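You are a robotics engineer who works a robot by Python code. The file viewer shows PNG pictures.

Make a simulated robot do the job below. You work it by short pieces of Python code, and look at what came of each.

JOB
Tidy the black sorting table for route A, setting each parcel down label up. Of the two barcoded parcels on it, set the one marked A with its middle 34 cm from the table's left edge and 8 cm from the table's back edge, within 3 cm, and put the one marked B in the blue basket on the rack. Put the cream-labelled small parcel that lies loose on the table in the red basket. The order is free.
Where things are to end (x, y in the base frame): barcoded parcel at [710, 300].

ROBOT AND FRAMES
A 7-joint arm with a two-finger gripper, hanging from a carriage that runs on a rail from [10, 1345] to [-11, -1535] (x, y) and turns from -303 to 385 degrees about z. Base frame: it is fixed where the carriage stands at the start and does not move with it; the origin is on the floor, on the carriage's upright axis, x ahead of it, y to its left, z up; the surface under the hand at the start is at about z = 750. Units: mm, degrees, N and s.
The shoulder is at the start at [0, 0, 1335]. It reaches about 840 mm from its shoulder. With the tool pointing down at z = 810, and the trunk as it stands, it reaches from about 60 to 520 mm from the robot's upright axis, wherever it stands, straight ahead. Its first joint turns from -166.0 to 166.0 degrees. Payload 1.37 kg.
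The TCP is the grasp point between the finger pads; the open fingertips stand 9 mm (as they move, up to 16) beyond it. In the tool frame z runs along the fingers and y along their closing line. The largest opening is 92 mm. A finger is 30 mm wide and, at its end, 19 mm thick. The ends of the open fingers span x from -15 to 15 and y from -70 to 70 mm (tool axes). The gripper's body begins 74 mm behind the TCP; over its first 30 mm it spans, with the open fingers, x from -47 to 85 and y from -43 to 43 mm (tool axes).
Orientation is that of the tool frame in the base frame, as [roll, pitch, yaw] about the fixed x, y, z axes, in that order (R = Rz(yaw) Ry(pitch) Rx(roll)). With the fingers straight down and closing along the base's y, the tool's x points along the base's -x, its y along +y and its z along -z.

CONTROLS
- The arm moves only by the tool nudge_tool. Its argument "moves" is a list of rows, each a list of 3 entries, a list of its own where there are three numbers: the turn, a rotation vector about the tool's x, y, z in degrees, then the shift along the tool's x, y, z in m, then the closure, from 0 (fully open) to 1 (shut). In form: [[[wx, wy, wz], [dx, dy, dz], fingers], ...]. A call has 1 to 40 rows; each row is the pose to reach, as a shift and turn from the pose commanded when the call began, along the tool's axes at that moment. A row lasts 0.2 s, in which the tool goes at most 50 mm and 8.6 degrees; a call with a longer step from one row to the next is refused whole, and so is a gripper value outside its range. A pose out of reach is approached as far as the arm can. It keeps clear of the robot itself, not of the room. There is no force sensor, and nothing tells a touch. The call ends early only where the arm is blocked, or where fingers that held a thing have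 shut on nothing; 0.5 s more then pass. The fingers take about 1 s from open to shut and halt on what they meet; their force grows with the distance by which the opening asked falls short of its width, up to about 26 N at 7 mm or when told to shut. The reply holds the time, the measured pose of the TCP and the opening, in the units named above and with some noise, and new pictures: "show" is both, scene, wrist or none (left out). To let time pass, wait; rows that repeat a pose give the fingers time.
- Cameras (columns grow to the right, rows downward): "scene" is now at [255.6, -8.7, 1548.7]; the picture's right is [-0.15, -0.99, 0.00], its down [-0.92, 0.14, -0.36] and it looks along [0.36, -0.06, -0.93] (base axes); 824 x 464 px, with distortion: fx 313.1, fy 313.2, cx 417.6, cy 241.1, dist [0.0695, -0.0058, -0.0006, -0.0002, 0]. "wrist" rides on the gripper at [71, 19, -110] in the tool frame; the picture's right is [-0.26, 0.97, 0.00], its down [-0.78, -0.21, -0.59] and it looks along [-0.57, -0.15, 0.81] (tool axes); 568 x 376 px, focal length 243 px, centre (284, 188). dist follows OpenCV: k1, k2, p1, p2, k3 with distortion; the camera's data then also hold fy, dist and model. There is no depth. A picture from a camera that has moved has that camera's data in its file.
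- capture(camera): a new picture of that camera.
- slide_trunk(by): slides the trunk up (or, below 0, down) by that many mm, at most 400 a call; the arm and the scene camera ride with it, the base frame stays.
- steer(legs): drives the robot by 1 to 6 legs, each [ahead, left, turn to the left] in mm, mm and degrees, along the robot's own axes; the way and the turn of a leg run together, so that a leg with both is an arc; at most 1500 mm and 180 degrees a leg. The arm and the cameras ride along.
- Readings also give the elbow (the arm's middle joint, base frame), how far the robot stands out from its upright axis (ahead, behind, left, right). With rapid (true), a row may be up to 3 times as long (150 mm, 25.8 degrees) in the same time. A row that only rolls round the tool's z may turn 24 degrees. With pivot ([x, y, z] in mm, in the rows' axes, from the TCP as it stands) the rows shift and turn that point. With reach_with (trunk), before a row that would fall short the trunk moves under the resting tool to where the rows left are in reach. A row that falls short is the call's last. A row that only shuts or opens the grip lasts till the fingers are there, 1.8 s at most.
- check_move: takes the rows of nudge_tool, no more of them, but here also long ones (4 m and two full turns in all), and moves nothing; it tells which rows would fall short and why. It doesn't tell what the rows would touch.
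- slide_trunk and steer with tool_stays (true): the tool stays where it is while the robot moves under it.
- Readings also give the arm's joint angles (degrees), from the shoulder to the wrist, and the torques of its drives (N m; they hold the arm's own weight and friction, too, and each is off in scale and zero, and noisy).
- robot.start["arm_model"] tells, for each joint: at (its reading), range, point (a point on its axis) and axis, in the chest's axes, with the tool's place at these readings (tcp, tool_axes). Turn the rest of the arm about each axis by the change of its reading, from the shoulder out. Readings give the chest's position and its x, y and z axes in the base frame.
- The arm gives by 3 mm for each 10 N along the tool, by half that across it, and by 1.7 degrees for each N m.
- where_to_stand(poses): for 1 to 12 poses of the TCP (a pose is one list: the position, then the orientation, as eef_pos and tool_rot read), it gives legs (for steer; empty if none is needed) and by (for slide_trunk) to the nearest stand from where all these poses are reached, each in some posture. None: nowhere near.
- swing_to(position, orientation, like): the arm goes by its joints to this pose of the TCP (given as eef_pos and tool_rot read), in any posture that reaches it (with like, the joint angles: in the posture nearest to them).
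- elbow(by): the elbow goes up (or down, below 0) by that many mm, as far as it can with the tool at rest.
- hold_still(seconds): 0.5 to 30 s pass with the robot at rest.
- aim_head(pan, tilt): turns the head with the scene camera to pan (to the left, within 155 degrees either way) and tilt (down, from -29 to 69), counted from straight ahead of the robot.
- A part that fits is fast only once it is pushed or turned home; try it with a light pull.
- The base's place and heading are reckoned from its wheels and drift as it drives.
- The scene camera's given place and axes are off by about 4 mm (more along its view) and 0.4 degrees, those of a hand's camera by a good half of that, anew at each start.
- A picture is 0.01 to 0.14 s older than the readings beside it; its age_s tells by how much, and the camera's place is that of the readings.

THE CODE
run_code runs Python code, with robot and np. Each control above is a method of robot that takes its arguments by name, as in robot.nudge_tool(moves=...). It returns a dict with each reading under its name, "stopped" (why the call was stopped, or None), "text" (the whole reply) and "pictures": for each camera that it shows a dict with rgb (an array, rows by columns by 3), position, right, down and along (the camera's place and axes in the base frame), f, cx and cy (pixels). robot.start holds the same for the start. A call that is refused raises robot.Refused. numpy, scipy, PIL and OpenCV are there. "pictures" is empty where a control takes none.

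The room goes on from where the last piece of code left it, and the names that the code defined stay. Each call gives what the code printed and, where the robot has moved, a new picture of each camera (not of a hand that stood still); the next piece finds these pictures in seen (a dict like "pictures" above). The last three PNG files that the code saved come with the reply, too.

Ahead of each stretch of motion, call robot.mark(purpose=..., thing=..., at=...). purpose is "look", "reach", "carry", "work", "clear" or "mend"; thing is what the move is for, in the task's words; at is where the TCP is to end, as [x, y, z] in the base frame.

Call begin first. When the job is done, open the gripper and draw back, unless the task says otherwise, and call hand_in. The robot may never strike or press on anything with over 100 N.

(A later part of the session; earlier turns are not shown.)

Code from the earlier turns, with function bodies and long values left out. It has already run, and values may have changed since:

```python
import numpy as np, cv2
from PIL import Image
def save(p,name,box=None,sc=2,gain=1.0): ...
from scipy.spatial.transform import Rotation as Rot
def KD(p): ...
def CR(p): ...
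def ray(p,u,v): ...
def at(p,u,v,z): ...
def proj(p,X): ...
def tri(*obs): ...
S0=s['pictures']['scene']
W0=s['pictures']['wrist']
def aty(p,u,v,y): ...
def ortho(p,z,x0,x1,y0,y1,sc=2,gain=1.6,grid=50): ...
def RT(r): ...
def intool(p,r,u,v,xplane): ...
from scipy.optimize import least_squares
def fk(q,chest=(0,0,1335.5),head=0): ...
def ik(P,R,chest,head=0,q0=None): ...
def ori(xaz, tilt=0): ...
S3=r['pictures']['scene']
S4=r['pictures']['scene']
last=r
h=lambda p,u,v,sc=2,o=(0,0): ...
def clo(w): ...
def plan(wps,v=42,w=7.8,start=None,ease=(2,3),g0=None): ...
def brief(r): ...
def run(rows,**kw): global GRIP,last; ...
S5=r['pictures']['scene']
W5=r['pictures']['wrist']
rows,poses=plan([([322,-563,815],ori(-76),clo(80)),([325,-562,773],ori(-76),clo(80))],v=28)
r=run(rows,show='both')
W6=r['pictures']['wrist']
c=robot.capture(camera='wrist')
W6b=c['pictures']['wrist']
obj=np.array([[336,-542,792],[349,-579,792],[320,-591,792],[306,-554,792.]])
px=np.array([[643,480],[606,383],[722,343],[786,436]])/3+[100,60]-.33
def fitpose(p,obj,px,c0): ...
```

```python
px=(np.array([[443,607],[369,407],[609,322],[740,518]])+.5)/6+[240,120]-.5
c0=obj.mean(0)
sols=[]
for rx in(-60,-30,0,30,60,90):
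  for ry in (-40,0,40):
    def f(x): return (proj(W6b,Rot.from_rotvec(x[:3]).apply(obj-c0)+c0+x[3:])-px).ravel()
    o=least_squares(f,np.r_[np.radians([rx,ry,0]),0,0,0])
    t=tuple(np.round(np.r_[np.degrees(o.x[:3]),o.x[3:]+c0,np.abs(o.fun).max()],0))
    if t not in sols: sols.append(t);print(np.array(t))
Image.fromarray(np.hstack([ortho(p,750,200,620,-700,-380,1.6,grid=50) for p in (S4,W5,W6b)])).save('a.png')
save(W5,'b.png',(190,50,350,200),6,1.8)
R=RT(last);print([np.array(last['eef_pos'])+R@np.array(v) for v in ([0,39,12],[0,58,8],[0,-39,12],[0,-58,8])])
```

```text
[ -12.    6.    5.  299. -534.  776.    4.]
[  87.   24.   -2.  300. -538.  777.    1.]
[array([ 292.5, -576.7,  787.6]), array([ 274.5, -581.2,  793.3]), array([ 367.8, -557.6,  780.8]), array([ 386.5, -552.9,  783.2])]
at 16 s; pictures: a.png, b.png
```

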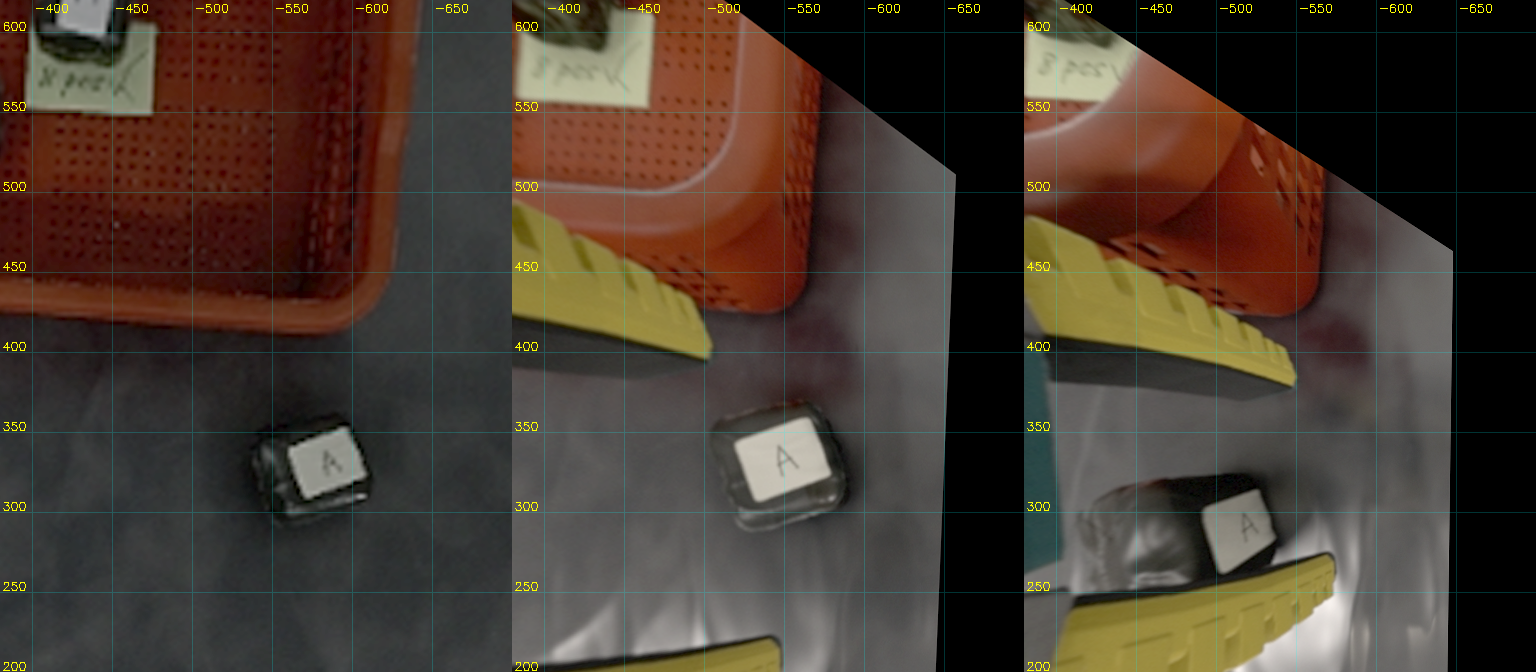

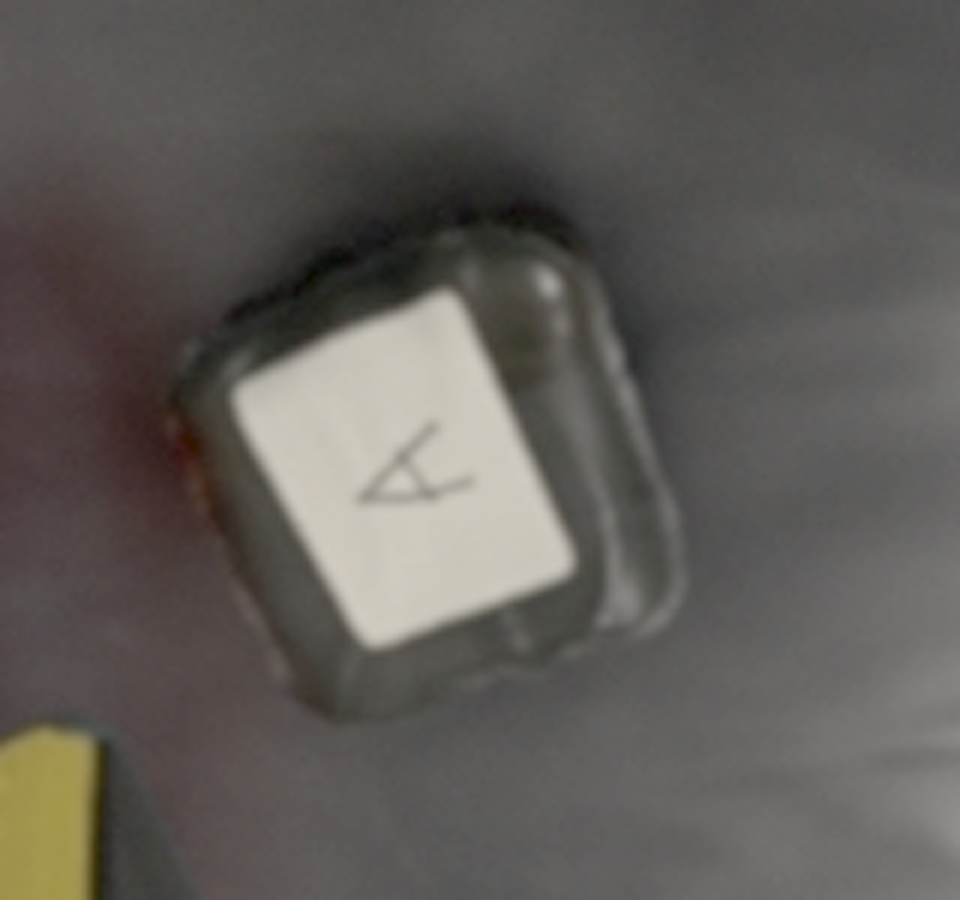

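```python
GRIP=clo(77.4)
ch=last['chest position']
print(ik(np.array([294,-517,784]),ori(-75,-50),ch,q0=last['joint angles']))
q,e=ik(np.array([490,-495,778]),ori(-95,39),np.array(ch)-[0,0,120],q0=[0,20,40,20,-40,-70,-80]);print(q,e,fk(q,np.array(ch)-[0,0,120])[2])
rows,poses=plan([([322,-572,822],ori(-75,-15),clo(82)),([310,-577,836],ori(-75,-50),0)],v=30,w=6.5)
c=robot.check_move(moves=rows);print(len(rows),c['text'])
if 'every row' in c['text']:
    robot.mark(purpose="mend",thing="cream-labelled small parcel",at=[294,-517,784])
    r=run(rows,show='both');S7=r['pictures']['scene'];W7=r['pictures']['wrist']
    save(W7,'a.png',(170,40,420,260),5,1.6);save(S7,'b.png',(420,280,580,420),6,1.8)
```

```text
(array([  32.8,   24. ,   22.3,   19.6,   32.2, -104.8, -140.7]), 0.007566057547998031)
[-10.6  27.   33.9  13.5 -37.3 -87.4 -68.2] 0.0011122493561935476 [[  -2.9 -401.3 1310.6]
 [  -2.9 -401.3 1212.3]
 [  66.7 -388.2 1073.4]
 [ 217.3 -359.9 1028.3]
 [ 296.3 -345.1  969.4]
 [ 502.2 -355.2  951.3]
 [ 498.4 -399.1  896.9]]
11 every row is in reach
{'stopped': None, 't': 18.8, 'eef_pos': [309.3, -576.9, 838.0], 'tool_rot': [-177.5, 49.4, -73.4], 'opening': 89.6, 'joint angles': [37.8, 35.6, 20.0, 13.3, 30.0, -108.6, -144.2], 'joint torques': [0.46, 14.99, 12.31, 5.55, -0.38, -0.73, 0.06], 'elbow': [185.5, -547.2, 1150.6], 'chest position': [-3.2, -400.2, 1334.9]}
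at 19 s; pictures: scene, wrist, a.png, b.png
```

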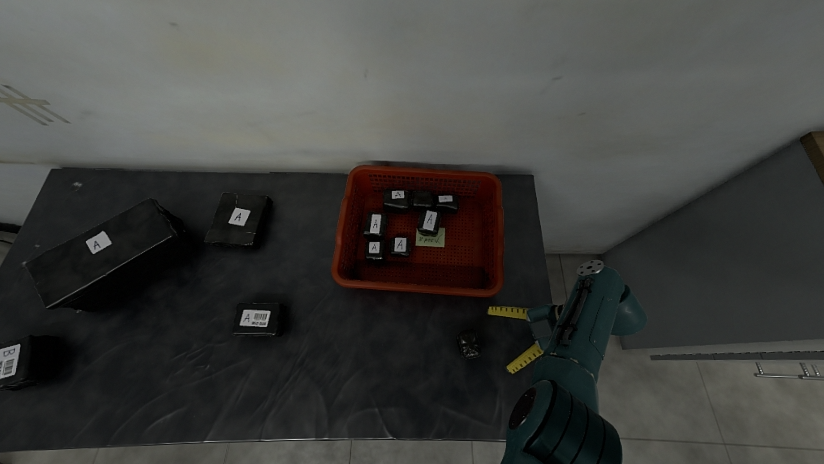

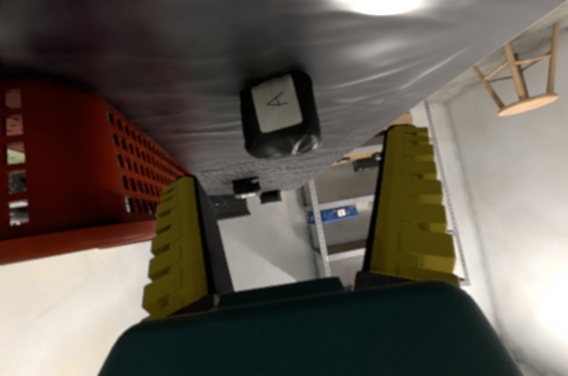

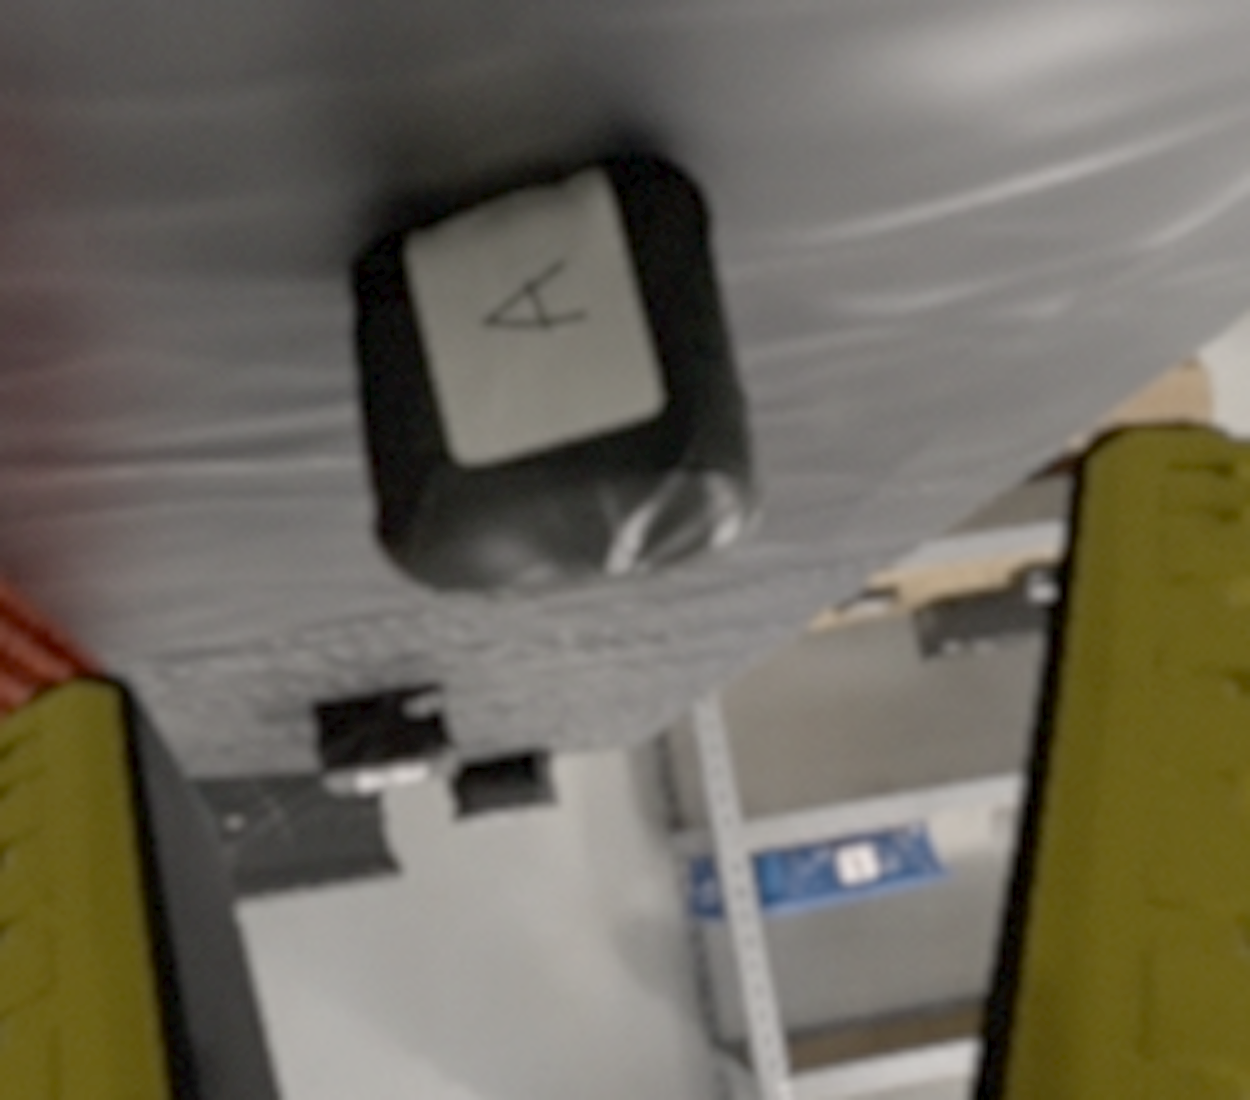

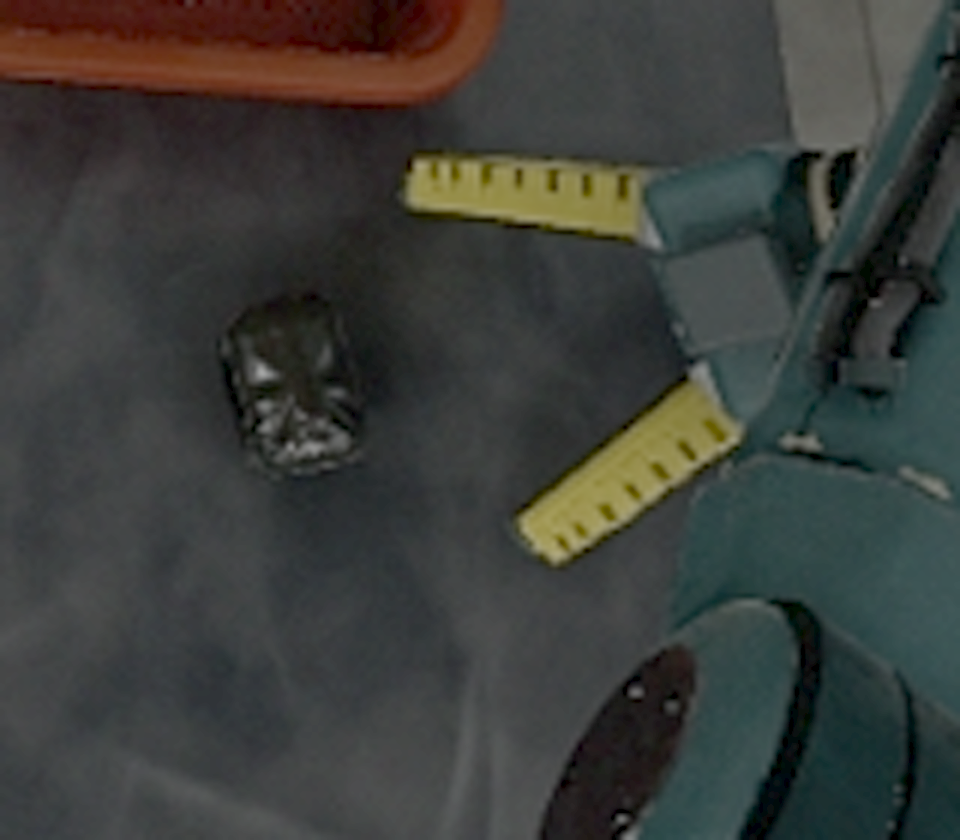

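```python
px7=(np.array([[455,470],[404,234],[603,165],[668,408]])+.5)/5+[170,40]-.5
L=[]
for a,b in zip(px,px7):
    X=tri((W6b,*a),(W7,*b));print(X);L.append(X[0])
L=np.array(L);n=np.cross(L[2]-L[0],L[3]-L[1]);print(L.mean(0),(n/np.linalg.norm(n))*100)
print('sides',[aty(W7,*h(W7,u,v,5,(170,40))[1:],y) for u,v,y in ((360,400,-522),(735,350,-535),(570,590,-520))])
R=RT(last)
for v in ([-15,51,9],[-15,-51,9]):
    X=np.array(last['eef_pos'])+R@v;print(X,(proj(S7,X)-[420,280]+.5)*6)
Image.fromarray(ortho(S7,795,230,400,-620,-460,4,grid=20)).save('a.png')
```

```text
(array([ 315.1, -533.1,  795.8]), [1.4, 1.4])
(array([ 317.1, -532.7,  758.2]), [1.0, 1.0])
(array([ 287. , -542.4,  756.8]), [1.1, 1.1])
(array([ 283.6, -540.8,  793.9]), [1.3, 1.3])
[ 300.7 -537.2  776.2] [-27.   96.2  -3.6]
sides [array([ 328.9, -522. ,  778.3]), array([ 271.8, -535. ,  783.8]), array([ 301.1, -520. ,  813.1])]
[ 255.6 -573.8  842.1] [[487.6 502.8]]
[ 354.2 -548.   845. ] [[388.8 208.9]]
at 19 s; pictures: a.png
```

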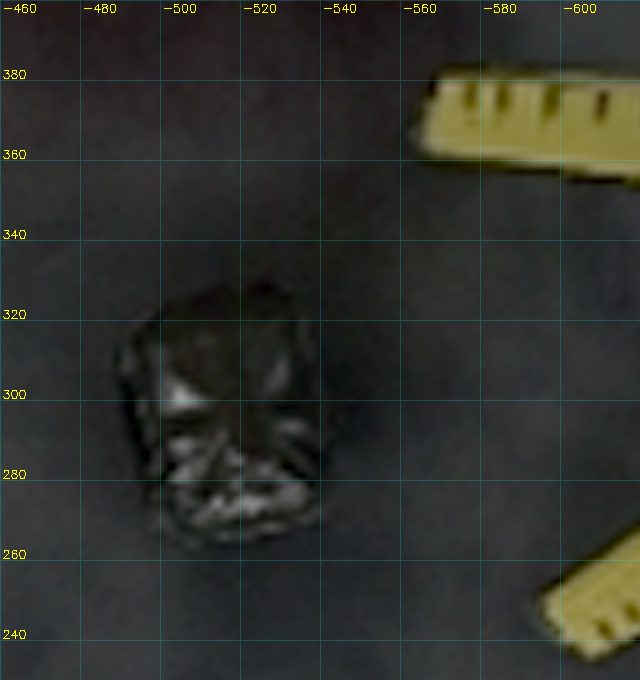

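```python
r=robot.capture(camera='wrist');print({k:v for k,v in r.items() if k!='pictures'})
rows,poses=plan([([296.5,-518,783],ori(-74.5,-50),0)],v=18,w=5,ease=(1,2))
c=robot.check_move(moves=rows);print(len(rows),c['text'])
if 'every row' in c['text']:
    r=run(rows,show='both');S8=r['pictures']['scene'];W8=r['pictures']['wrist']
    save(S8,'b.png',(420,280,580,420),6,1.8)
```

```text
{'stopped': None, 'text': 'taken', 'taken': ''}
7 every row is in reach
{'stopped': None, 't': 20.7, 'eef_pos': [296.1, -517.0, 781.6], 'tool_rot': [179.2, 50.0, -75.2], 'opening': 89.6, 'joint angles': [32.3, 28.6, 19.3, 15.4, 31.5, -102.8, -141.9], 'joint torques': [0.84, 12.98, 11.6, 4.88, -0.27, -0.83, 0.0], 'elbow': [178.8, -517.2, 1114.9], 'chest position': [-3.8, -399.3, 1332.4]}
at 21 s; pictures: scene, wrist, b.png
```

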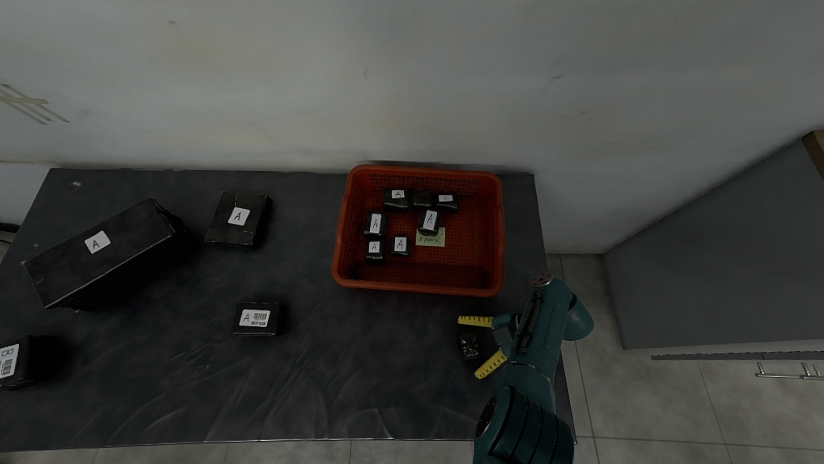

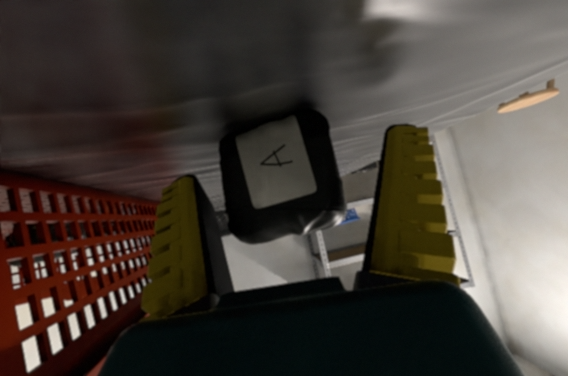

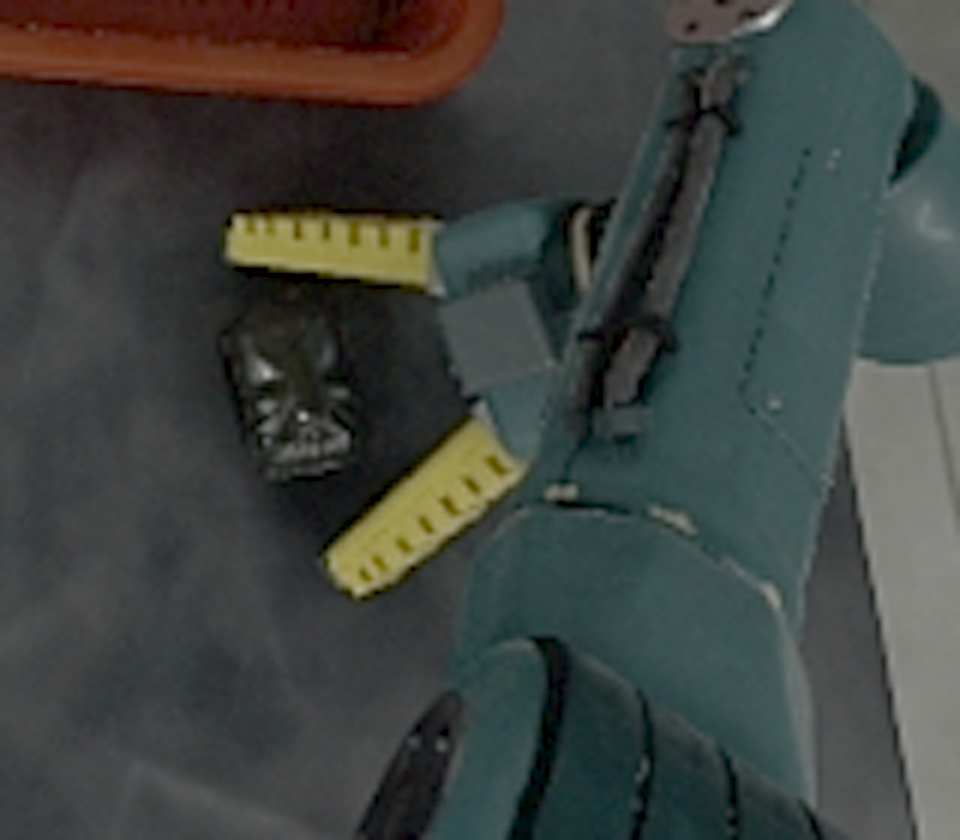

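```python
r=run([[[0,0,0],[0,0,0],1.0]],show='both');S9=r['pictures']['scene'];W9=r['pictures']['wrist'];Rg=r
save(S9,'b.png',(420,280,580,420),6,1.8);save(W9,'a.png',(170,70,420,290),5,1.6)
```

```text
{'stopped': None, 't': 21.9, 'eef_pos': [295.7, -517.0, 781.6], 'tool_rot': [179.5, 50.0, -75.1], 'opening': 60.1, 'joint angles': [32.4, 28.1, 19.9, 15.5, 31.5, -102.8, -141.9], 'joint torques': [0.8, 13.5, 11.42, 4.84, -0.2, -0.82, 0.01], 'elbow': [174.3, -514.4, 1119.3], 'chest position': [-3.9, -399.2, 1332.4]}
at 22 s; pictures: scene, wrist, b.png, a.png
```

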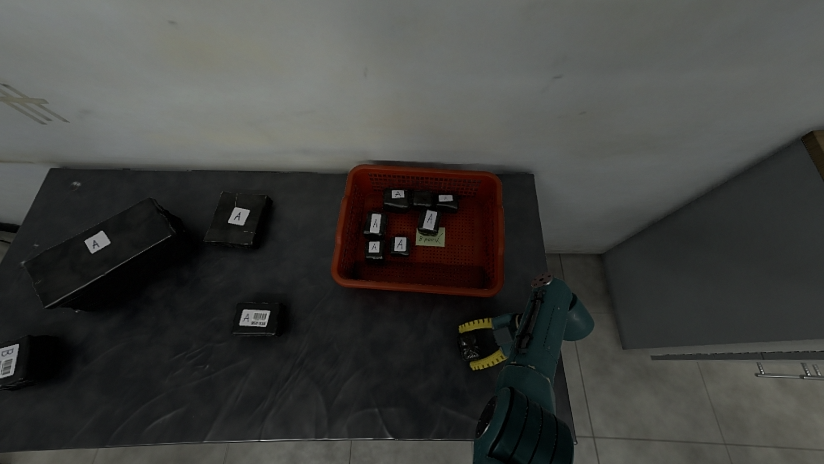

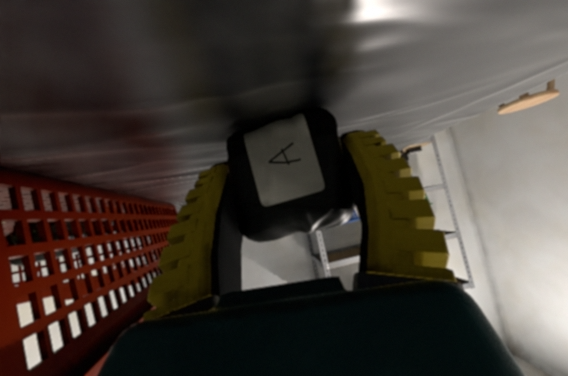

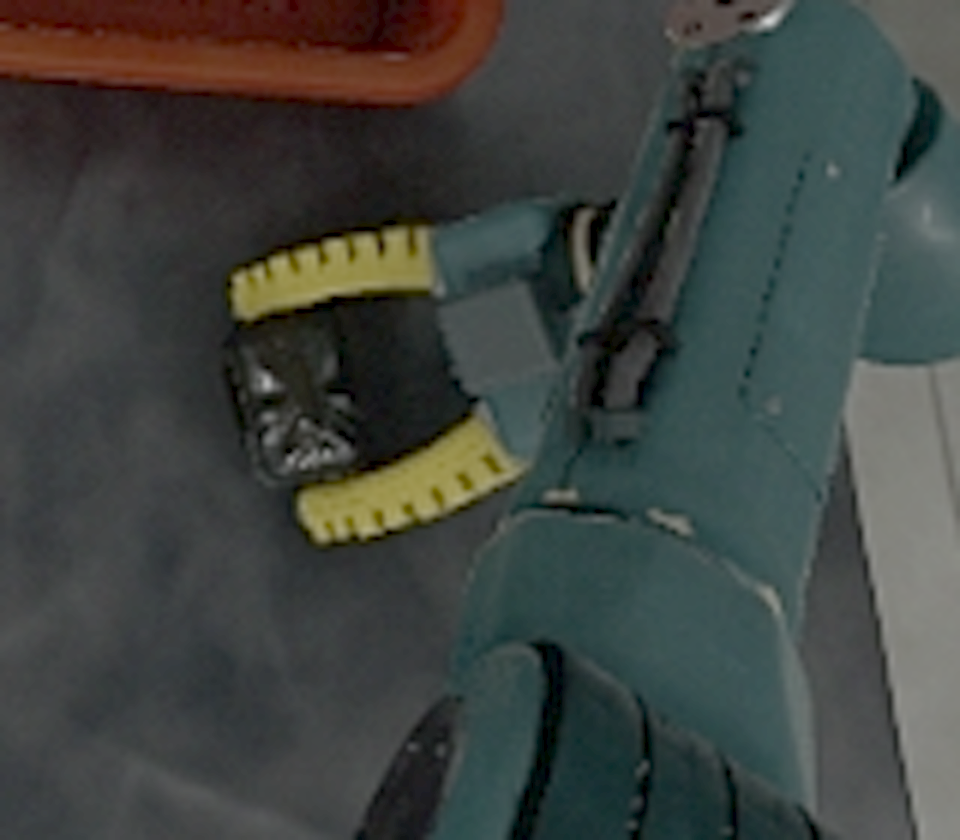

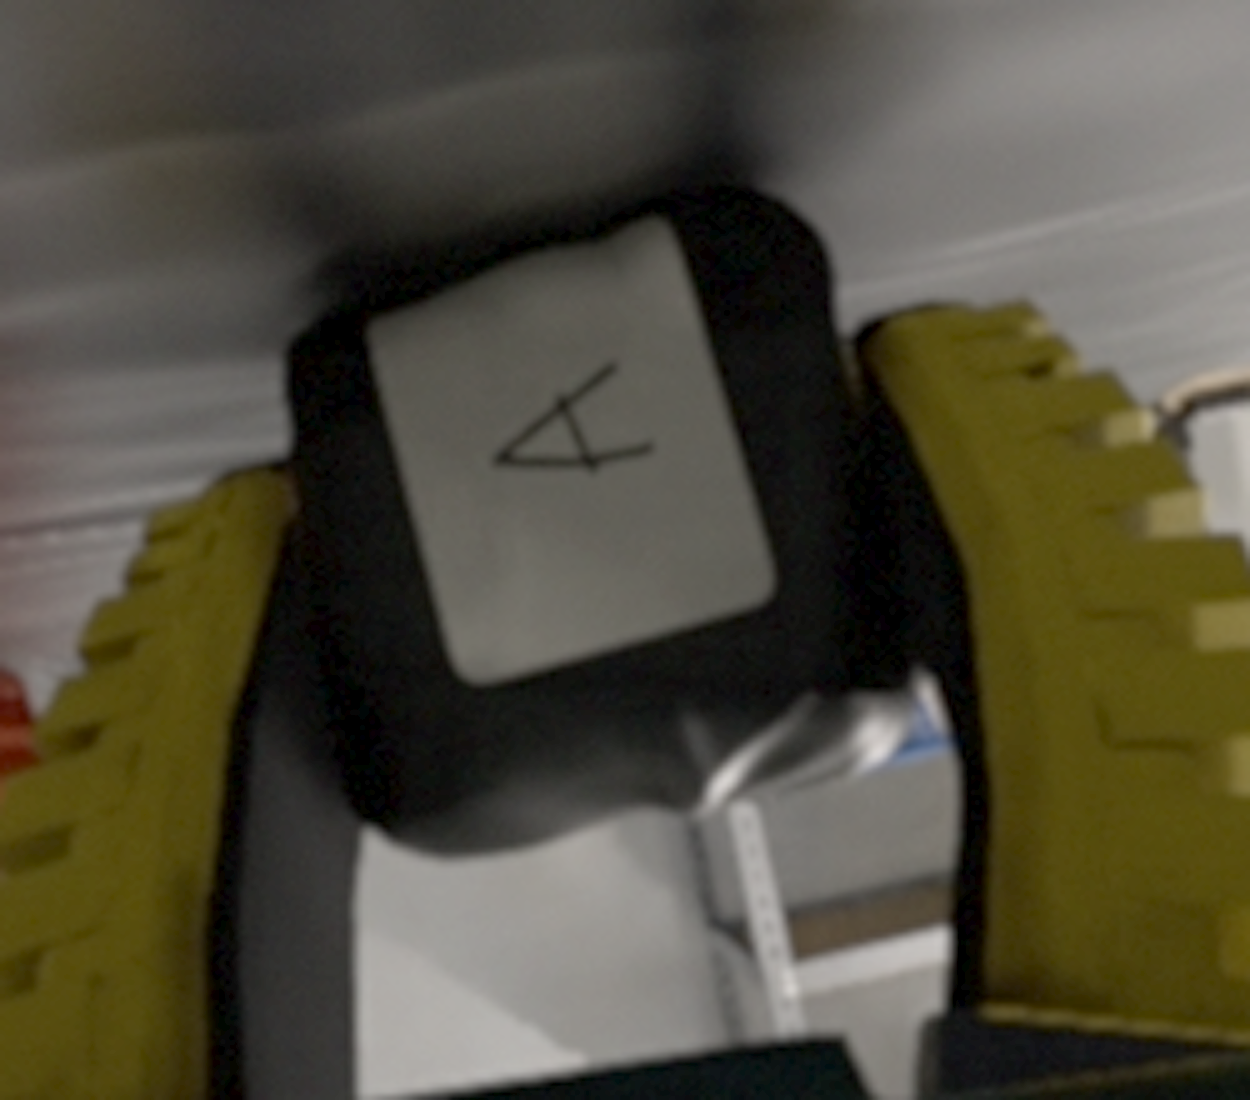

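```python
rows,poses=plan([([300,-518,860],ori(-77,-32),1),([385,-510,925],ori(-85,5),1),([500,-495,895],ori(-94,40),1)],v=36,w=6.5)
c=robot.check_move(moves=rows);print(len(rows),c['text'])
for p,R in poses: print(p,end=' ')
if 'every row' in c['text']:
    robot.mark(purpose="carry",thing="cream-labelled small parcel",at=[500,-495,777])
    r=run(rows,show='both');S10=r['pictures']['scene'];W10=r['pictures']['wrist']
    save(S10,'b.png',(300,120,580,380),4,1.6)
```

```text
17 every row is in reach
[ 295.8 -517.3  792.5] [ 296.3 -517.7  813.8] [ 298.  -517.9  842.1] [ 300.4 -518.   862.4] [ 307.2 -517.5  878.7] [ 319.1 -516.5  893.8] [ 334.7 -515.1  906.8] [ 352.5 -513.3  916.9] [ 370.8 -511.5  923.3] [ 388.3 -509.6  925. ] [ 406.1 -507.6  924.2] [ 425.1 -505.2  921.9] [ 445.3 -502.6  917.6] [ 466.5 -499.7  910.8] [ 483.  -497.4  903.8] [ 494.3 -495.8  898.2] [ 500. -495.  895.] {'stopped': None, 't': 25.8, 'eef_pos': [500.3, -494.2, 895.7], 'tool_rot': [-179.9, -39.8, -93.9], 'opening': 60.1, 'joint angles': [-10.8, 31.5, 30.7, 9.2, -38.5, -84.6, -67.1], 'joint torques': [1.07, 16.14, 14.16, 6.8, -1.85, -0.26, 0.05], 'elbow': [226.1, -359.0, 1158.7], 'chest position': [-4.1, -399.3, 1332.4]}
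at 26 s; pictures: scene, wrist, b.png
```

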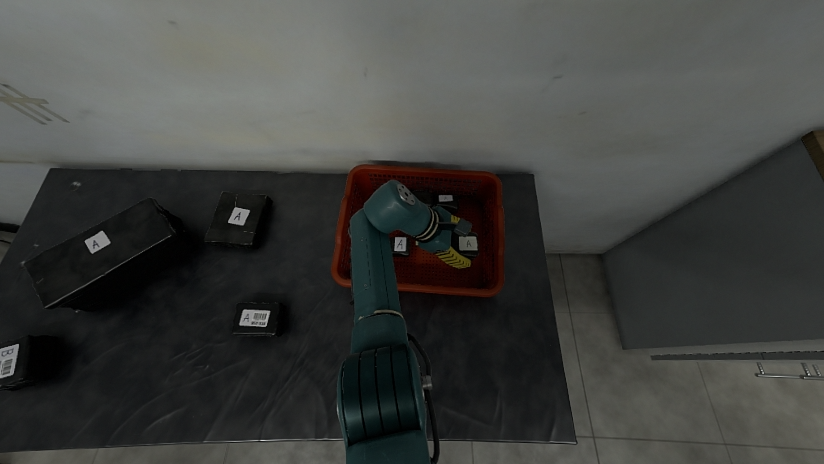

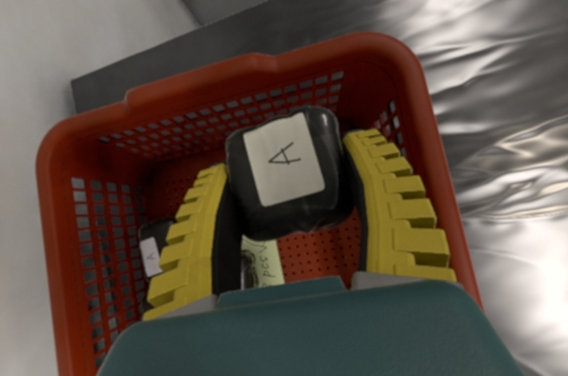

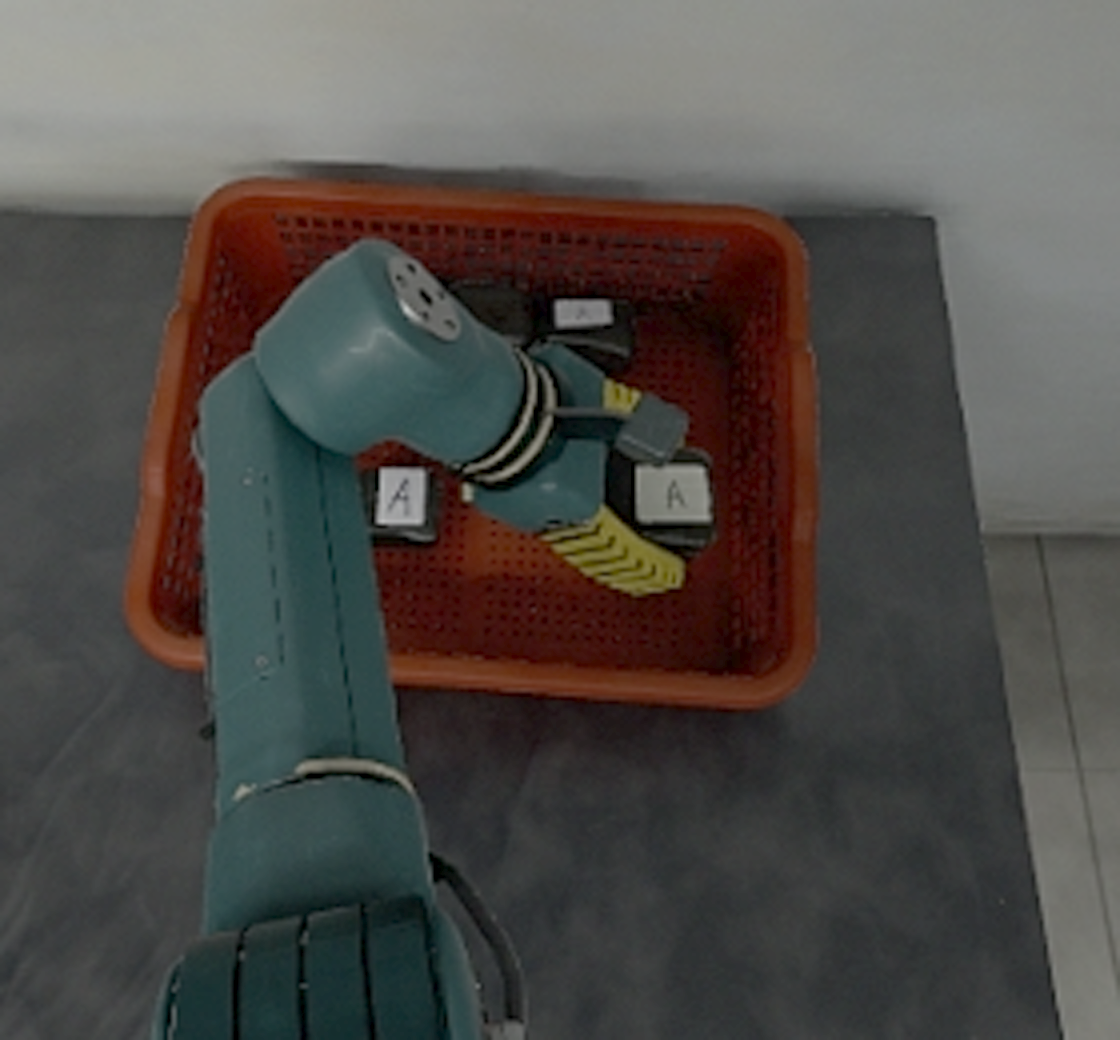

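```python
last=robot.slide_trunk(by=-98);brief(last)
if not last['stopped']:
    rows,poses=plan([([500,-495,777],RT(last),1)],v=10,ease=(0,1))
    r=run(rows,show='both');W11=r['pictures']['wrist']
    save(r['pictures']['scene'],'b.png',(300,100,580,360),4,1.6)
    Image.fromarray(np.hstack([cv2.resize(p['rgb'][80:280,190:390],None,fx=4,fy=4,interpolation=cv2.INTER_CUBIC) for p in (W10,W11)])).save('a.png')
```

```text
{'stopped': None, 't': 27.4, 'eef_pos': [500.3, -494.4, 798.0], 'tool_rot': [-179.8, -39.8, -94.0], 'opening': 60.1, 'joint angles': [-10.8, 32.5, 24.6, 16.1, -38.4, -85.8, -68.2], 'joint torques': [1.04, 16.32, 13.29, 6.39, -1.81, -0.27, 0.04], 'elbow': [229.8, -357.6, 1051.4], 'chest position': [-2.7, -400.0, 1239.1]}
{'stopped': None, 't': 28.3, 'eef_pos': [501.1, -495.1, 781.3], 'tool_rot': [-180.0, -39.9, -93.9], 'opening': 59.8, 'joint angles': [-10.8, 35.5, 20.4, 14.0, -38.7, -83.5, -66.2], 'joint torques': [0.64, 13.31, 11.33, 5.34, -0.57, 0.23, 0.09], 'elbow': [234.9, -354.6, 1050.3], 'chest position': [-2.3, -400.2, 1234.4]}
at 28 s; pictures: scene, wrist, b.png, a.png
```

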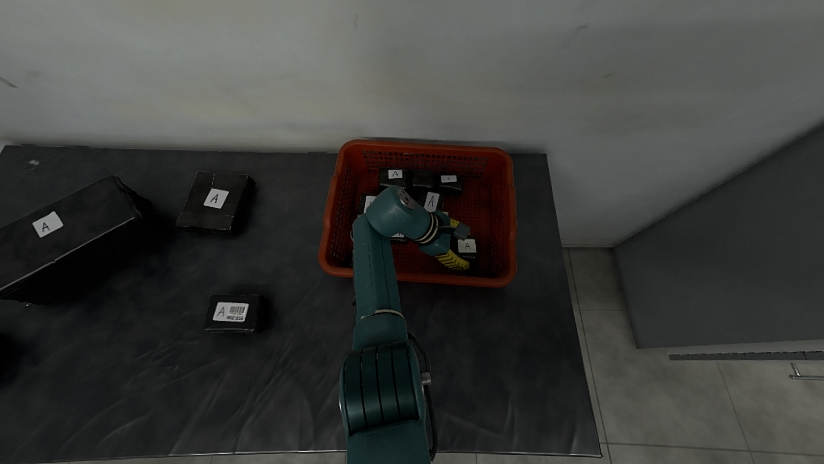

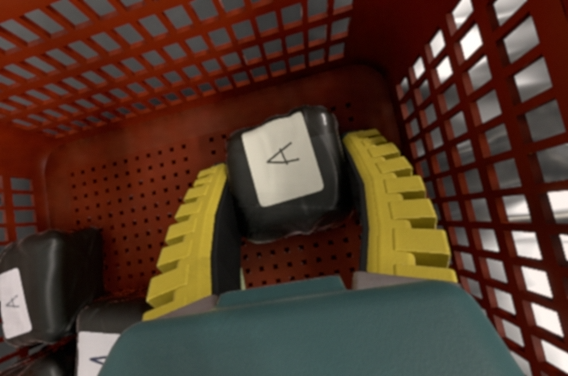

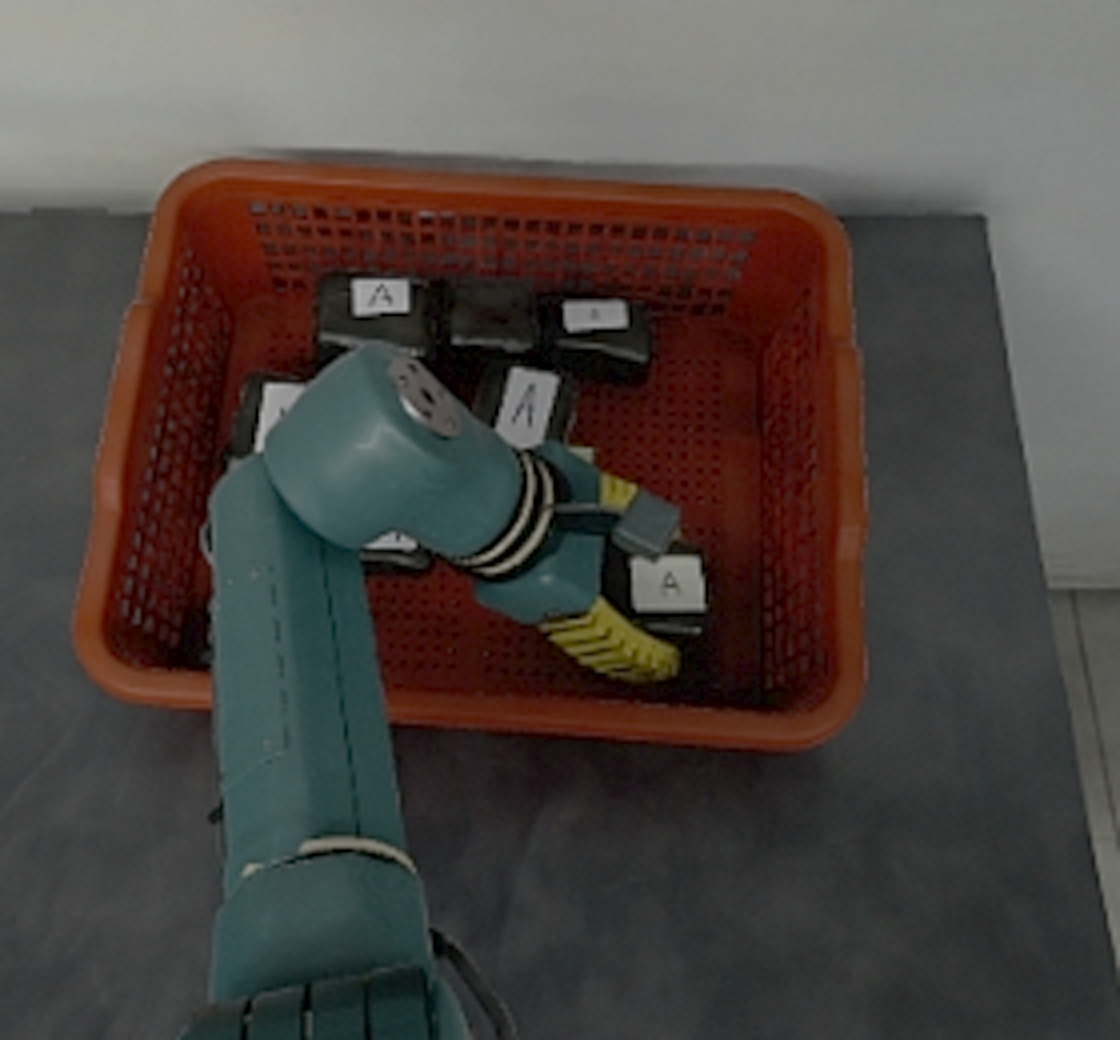

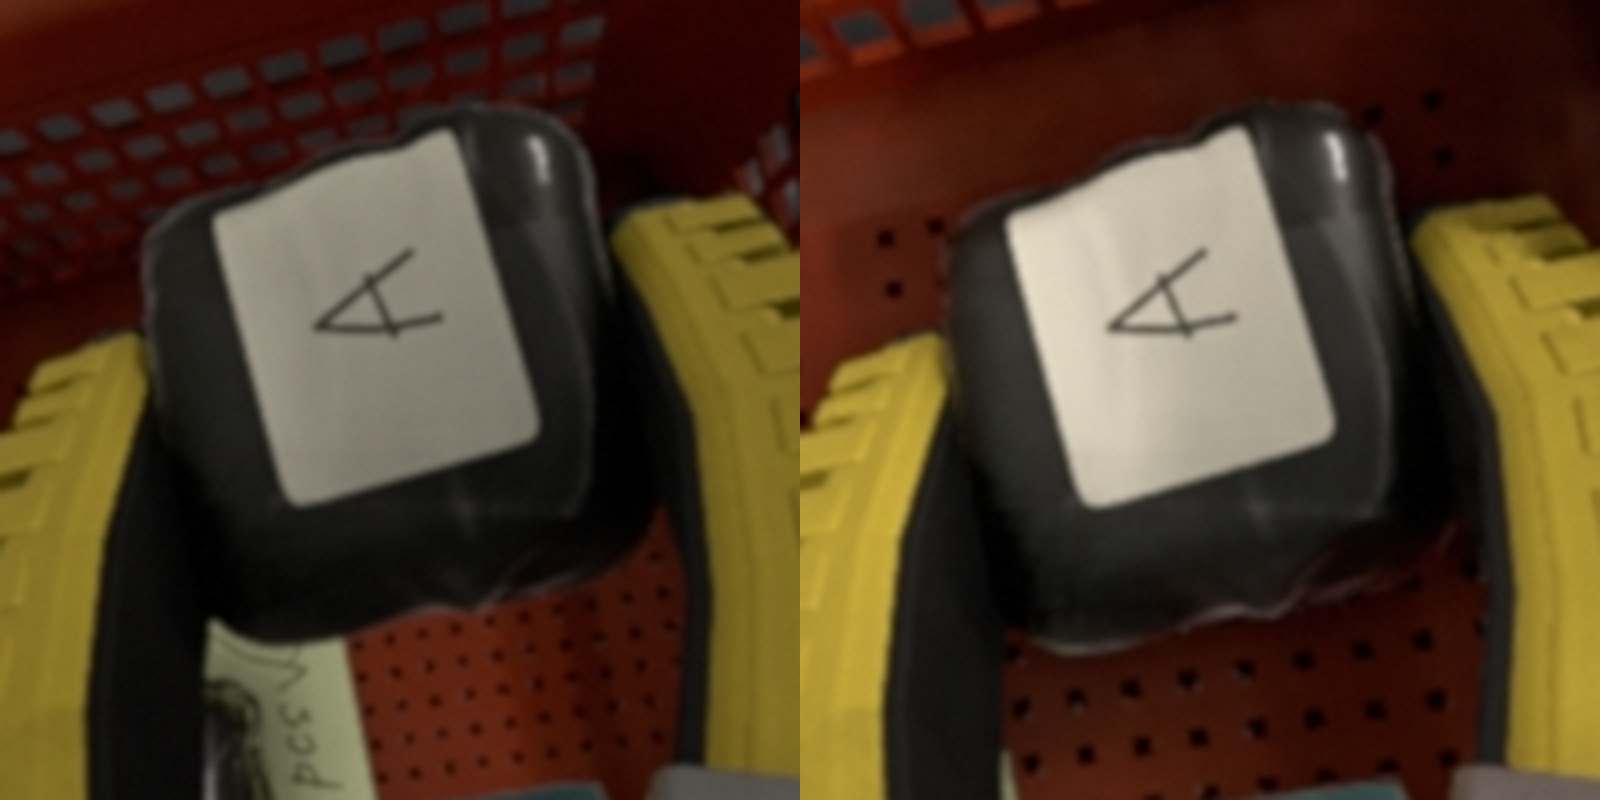

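```python
z5=lambda u,v:h(S5,u,v,5,(0,150))
z0=lambda u,v:h(S0,u,v,7,(160,180))
print('far corner',tri(z5(752,240),h(S3,640,400)),tri(z5(752,240),z0(912,250)),tri(z5(752,240),h(W0,940,442,4,(120,100))))
print('right corner',tri(z5(868,425),z0(1152,480)),tri(z5(868,425),h(W0,710,290,4,(120,100))))
print('kink',tri(z5(527,627),z0(797,805)),tri(z5(527,627),h(W0,741,178)))
print('Abar',tri(z5(1275,842),h(S3,855,636)),'A2',tri(z5(1196,335),h(S3,784,436)))
for z in (830,845):
    print(z,[at(*z5(u,v),z) for u,v in ((752,240),(868,425),(232,792),(128,572))])
print('BL',at(*z5(258,97),749),tri(z5(258,97),(W0,528,193)),at(*z5(1000,112),749))
Image.fromarray(np.hstack([ortho(p,838,350,800,130,560,1.3,grid=50,gain=1.9) for p in (S5,S3,W0)])).save('a.png')
Image.fromarray(np.hstack([ortho(p,780,280,440,-110,60,3,grid=20,gain=1.9) for p in (S5,S3,W0)])).save('b.png')
save(W7,'c.png',(200,160,300,230),10,1.6)
print(proj(W7,[[383,385,830],[383,385,845],[383,385,750]]))
```

```text
far corner (array([640.4, 246. , 848.1]), [0.0, 0.0]) (array([642.3, 249.5, 844.3]), [0.2, 0.2]) (array([649. , 256.4, 842.3]), [5.2, 5.2])
right corner (array([544.4, 171.8, 843.1]), [1.1, 1.1]) (array([551.9, 179.1, 837.3]), [3.7, 3.7])
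kink (array([450.3, 288.1, 840.3]), [0.1, 0.1]) (array([457.2, 300.1, 829.5]), [3.8, 3.8])
Abar (array([357.2, -22.6, 791.4]), [0.0, 0.0]) A2 (array([621.1,  70. , 785.2]), [0.1, 0.1])
830 [array([650.4, 262.8, 830. ]), array([551. , 182.8, 830. ]), array([382.3, 386.6, 830. ]), array([480.3, 467.5, 830. ])]
845 [array([642.1, 248.9, 845. ]), array([544.8, 170.6, 845. ]), array([379.7, 370.2, 845. ]), array([475.5, 449.4, 845. ])]
BL [781.2 614.3 749. ] (array([788.9, 628.5, 746. ]), [6.8, 6.8]) [780.4 228.  749. ]
[[249.8 210.8]
 [250.4 214.2]
 [247.  193.1]]
at 28 s; pictures: a.png, b.png, c.png
```

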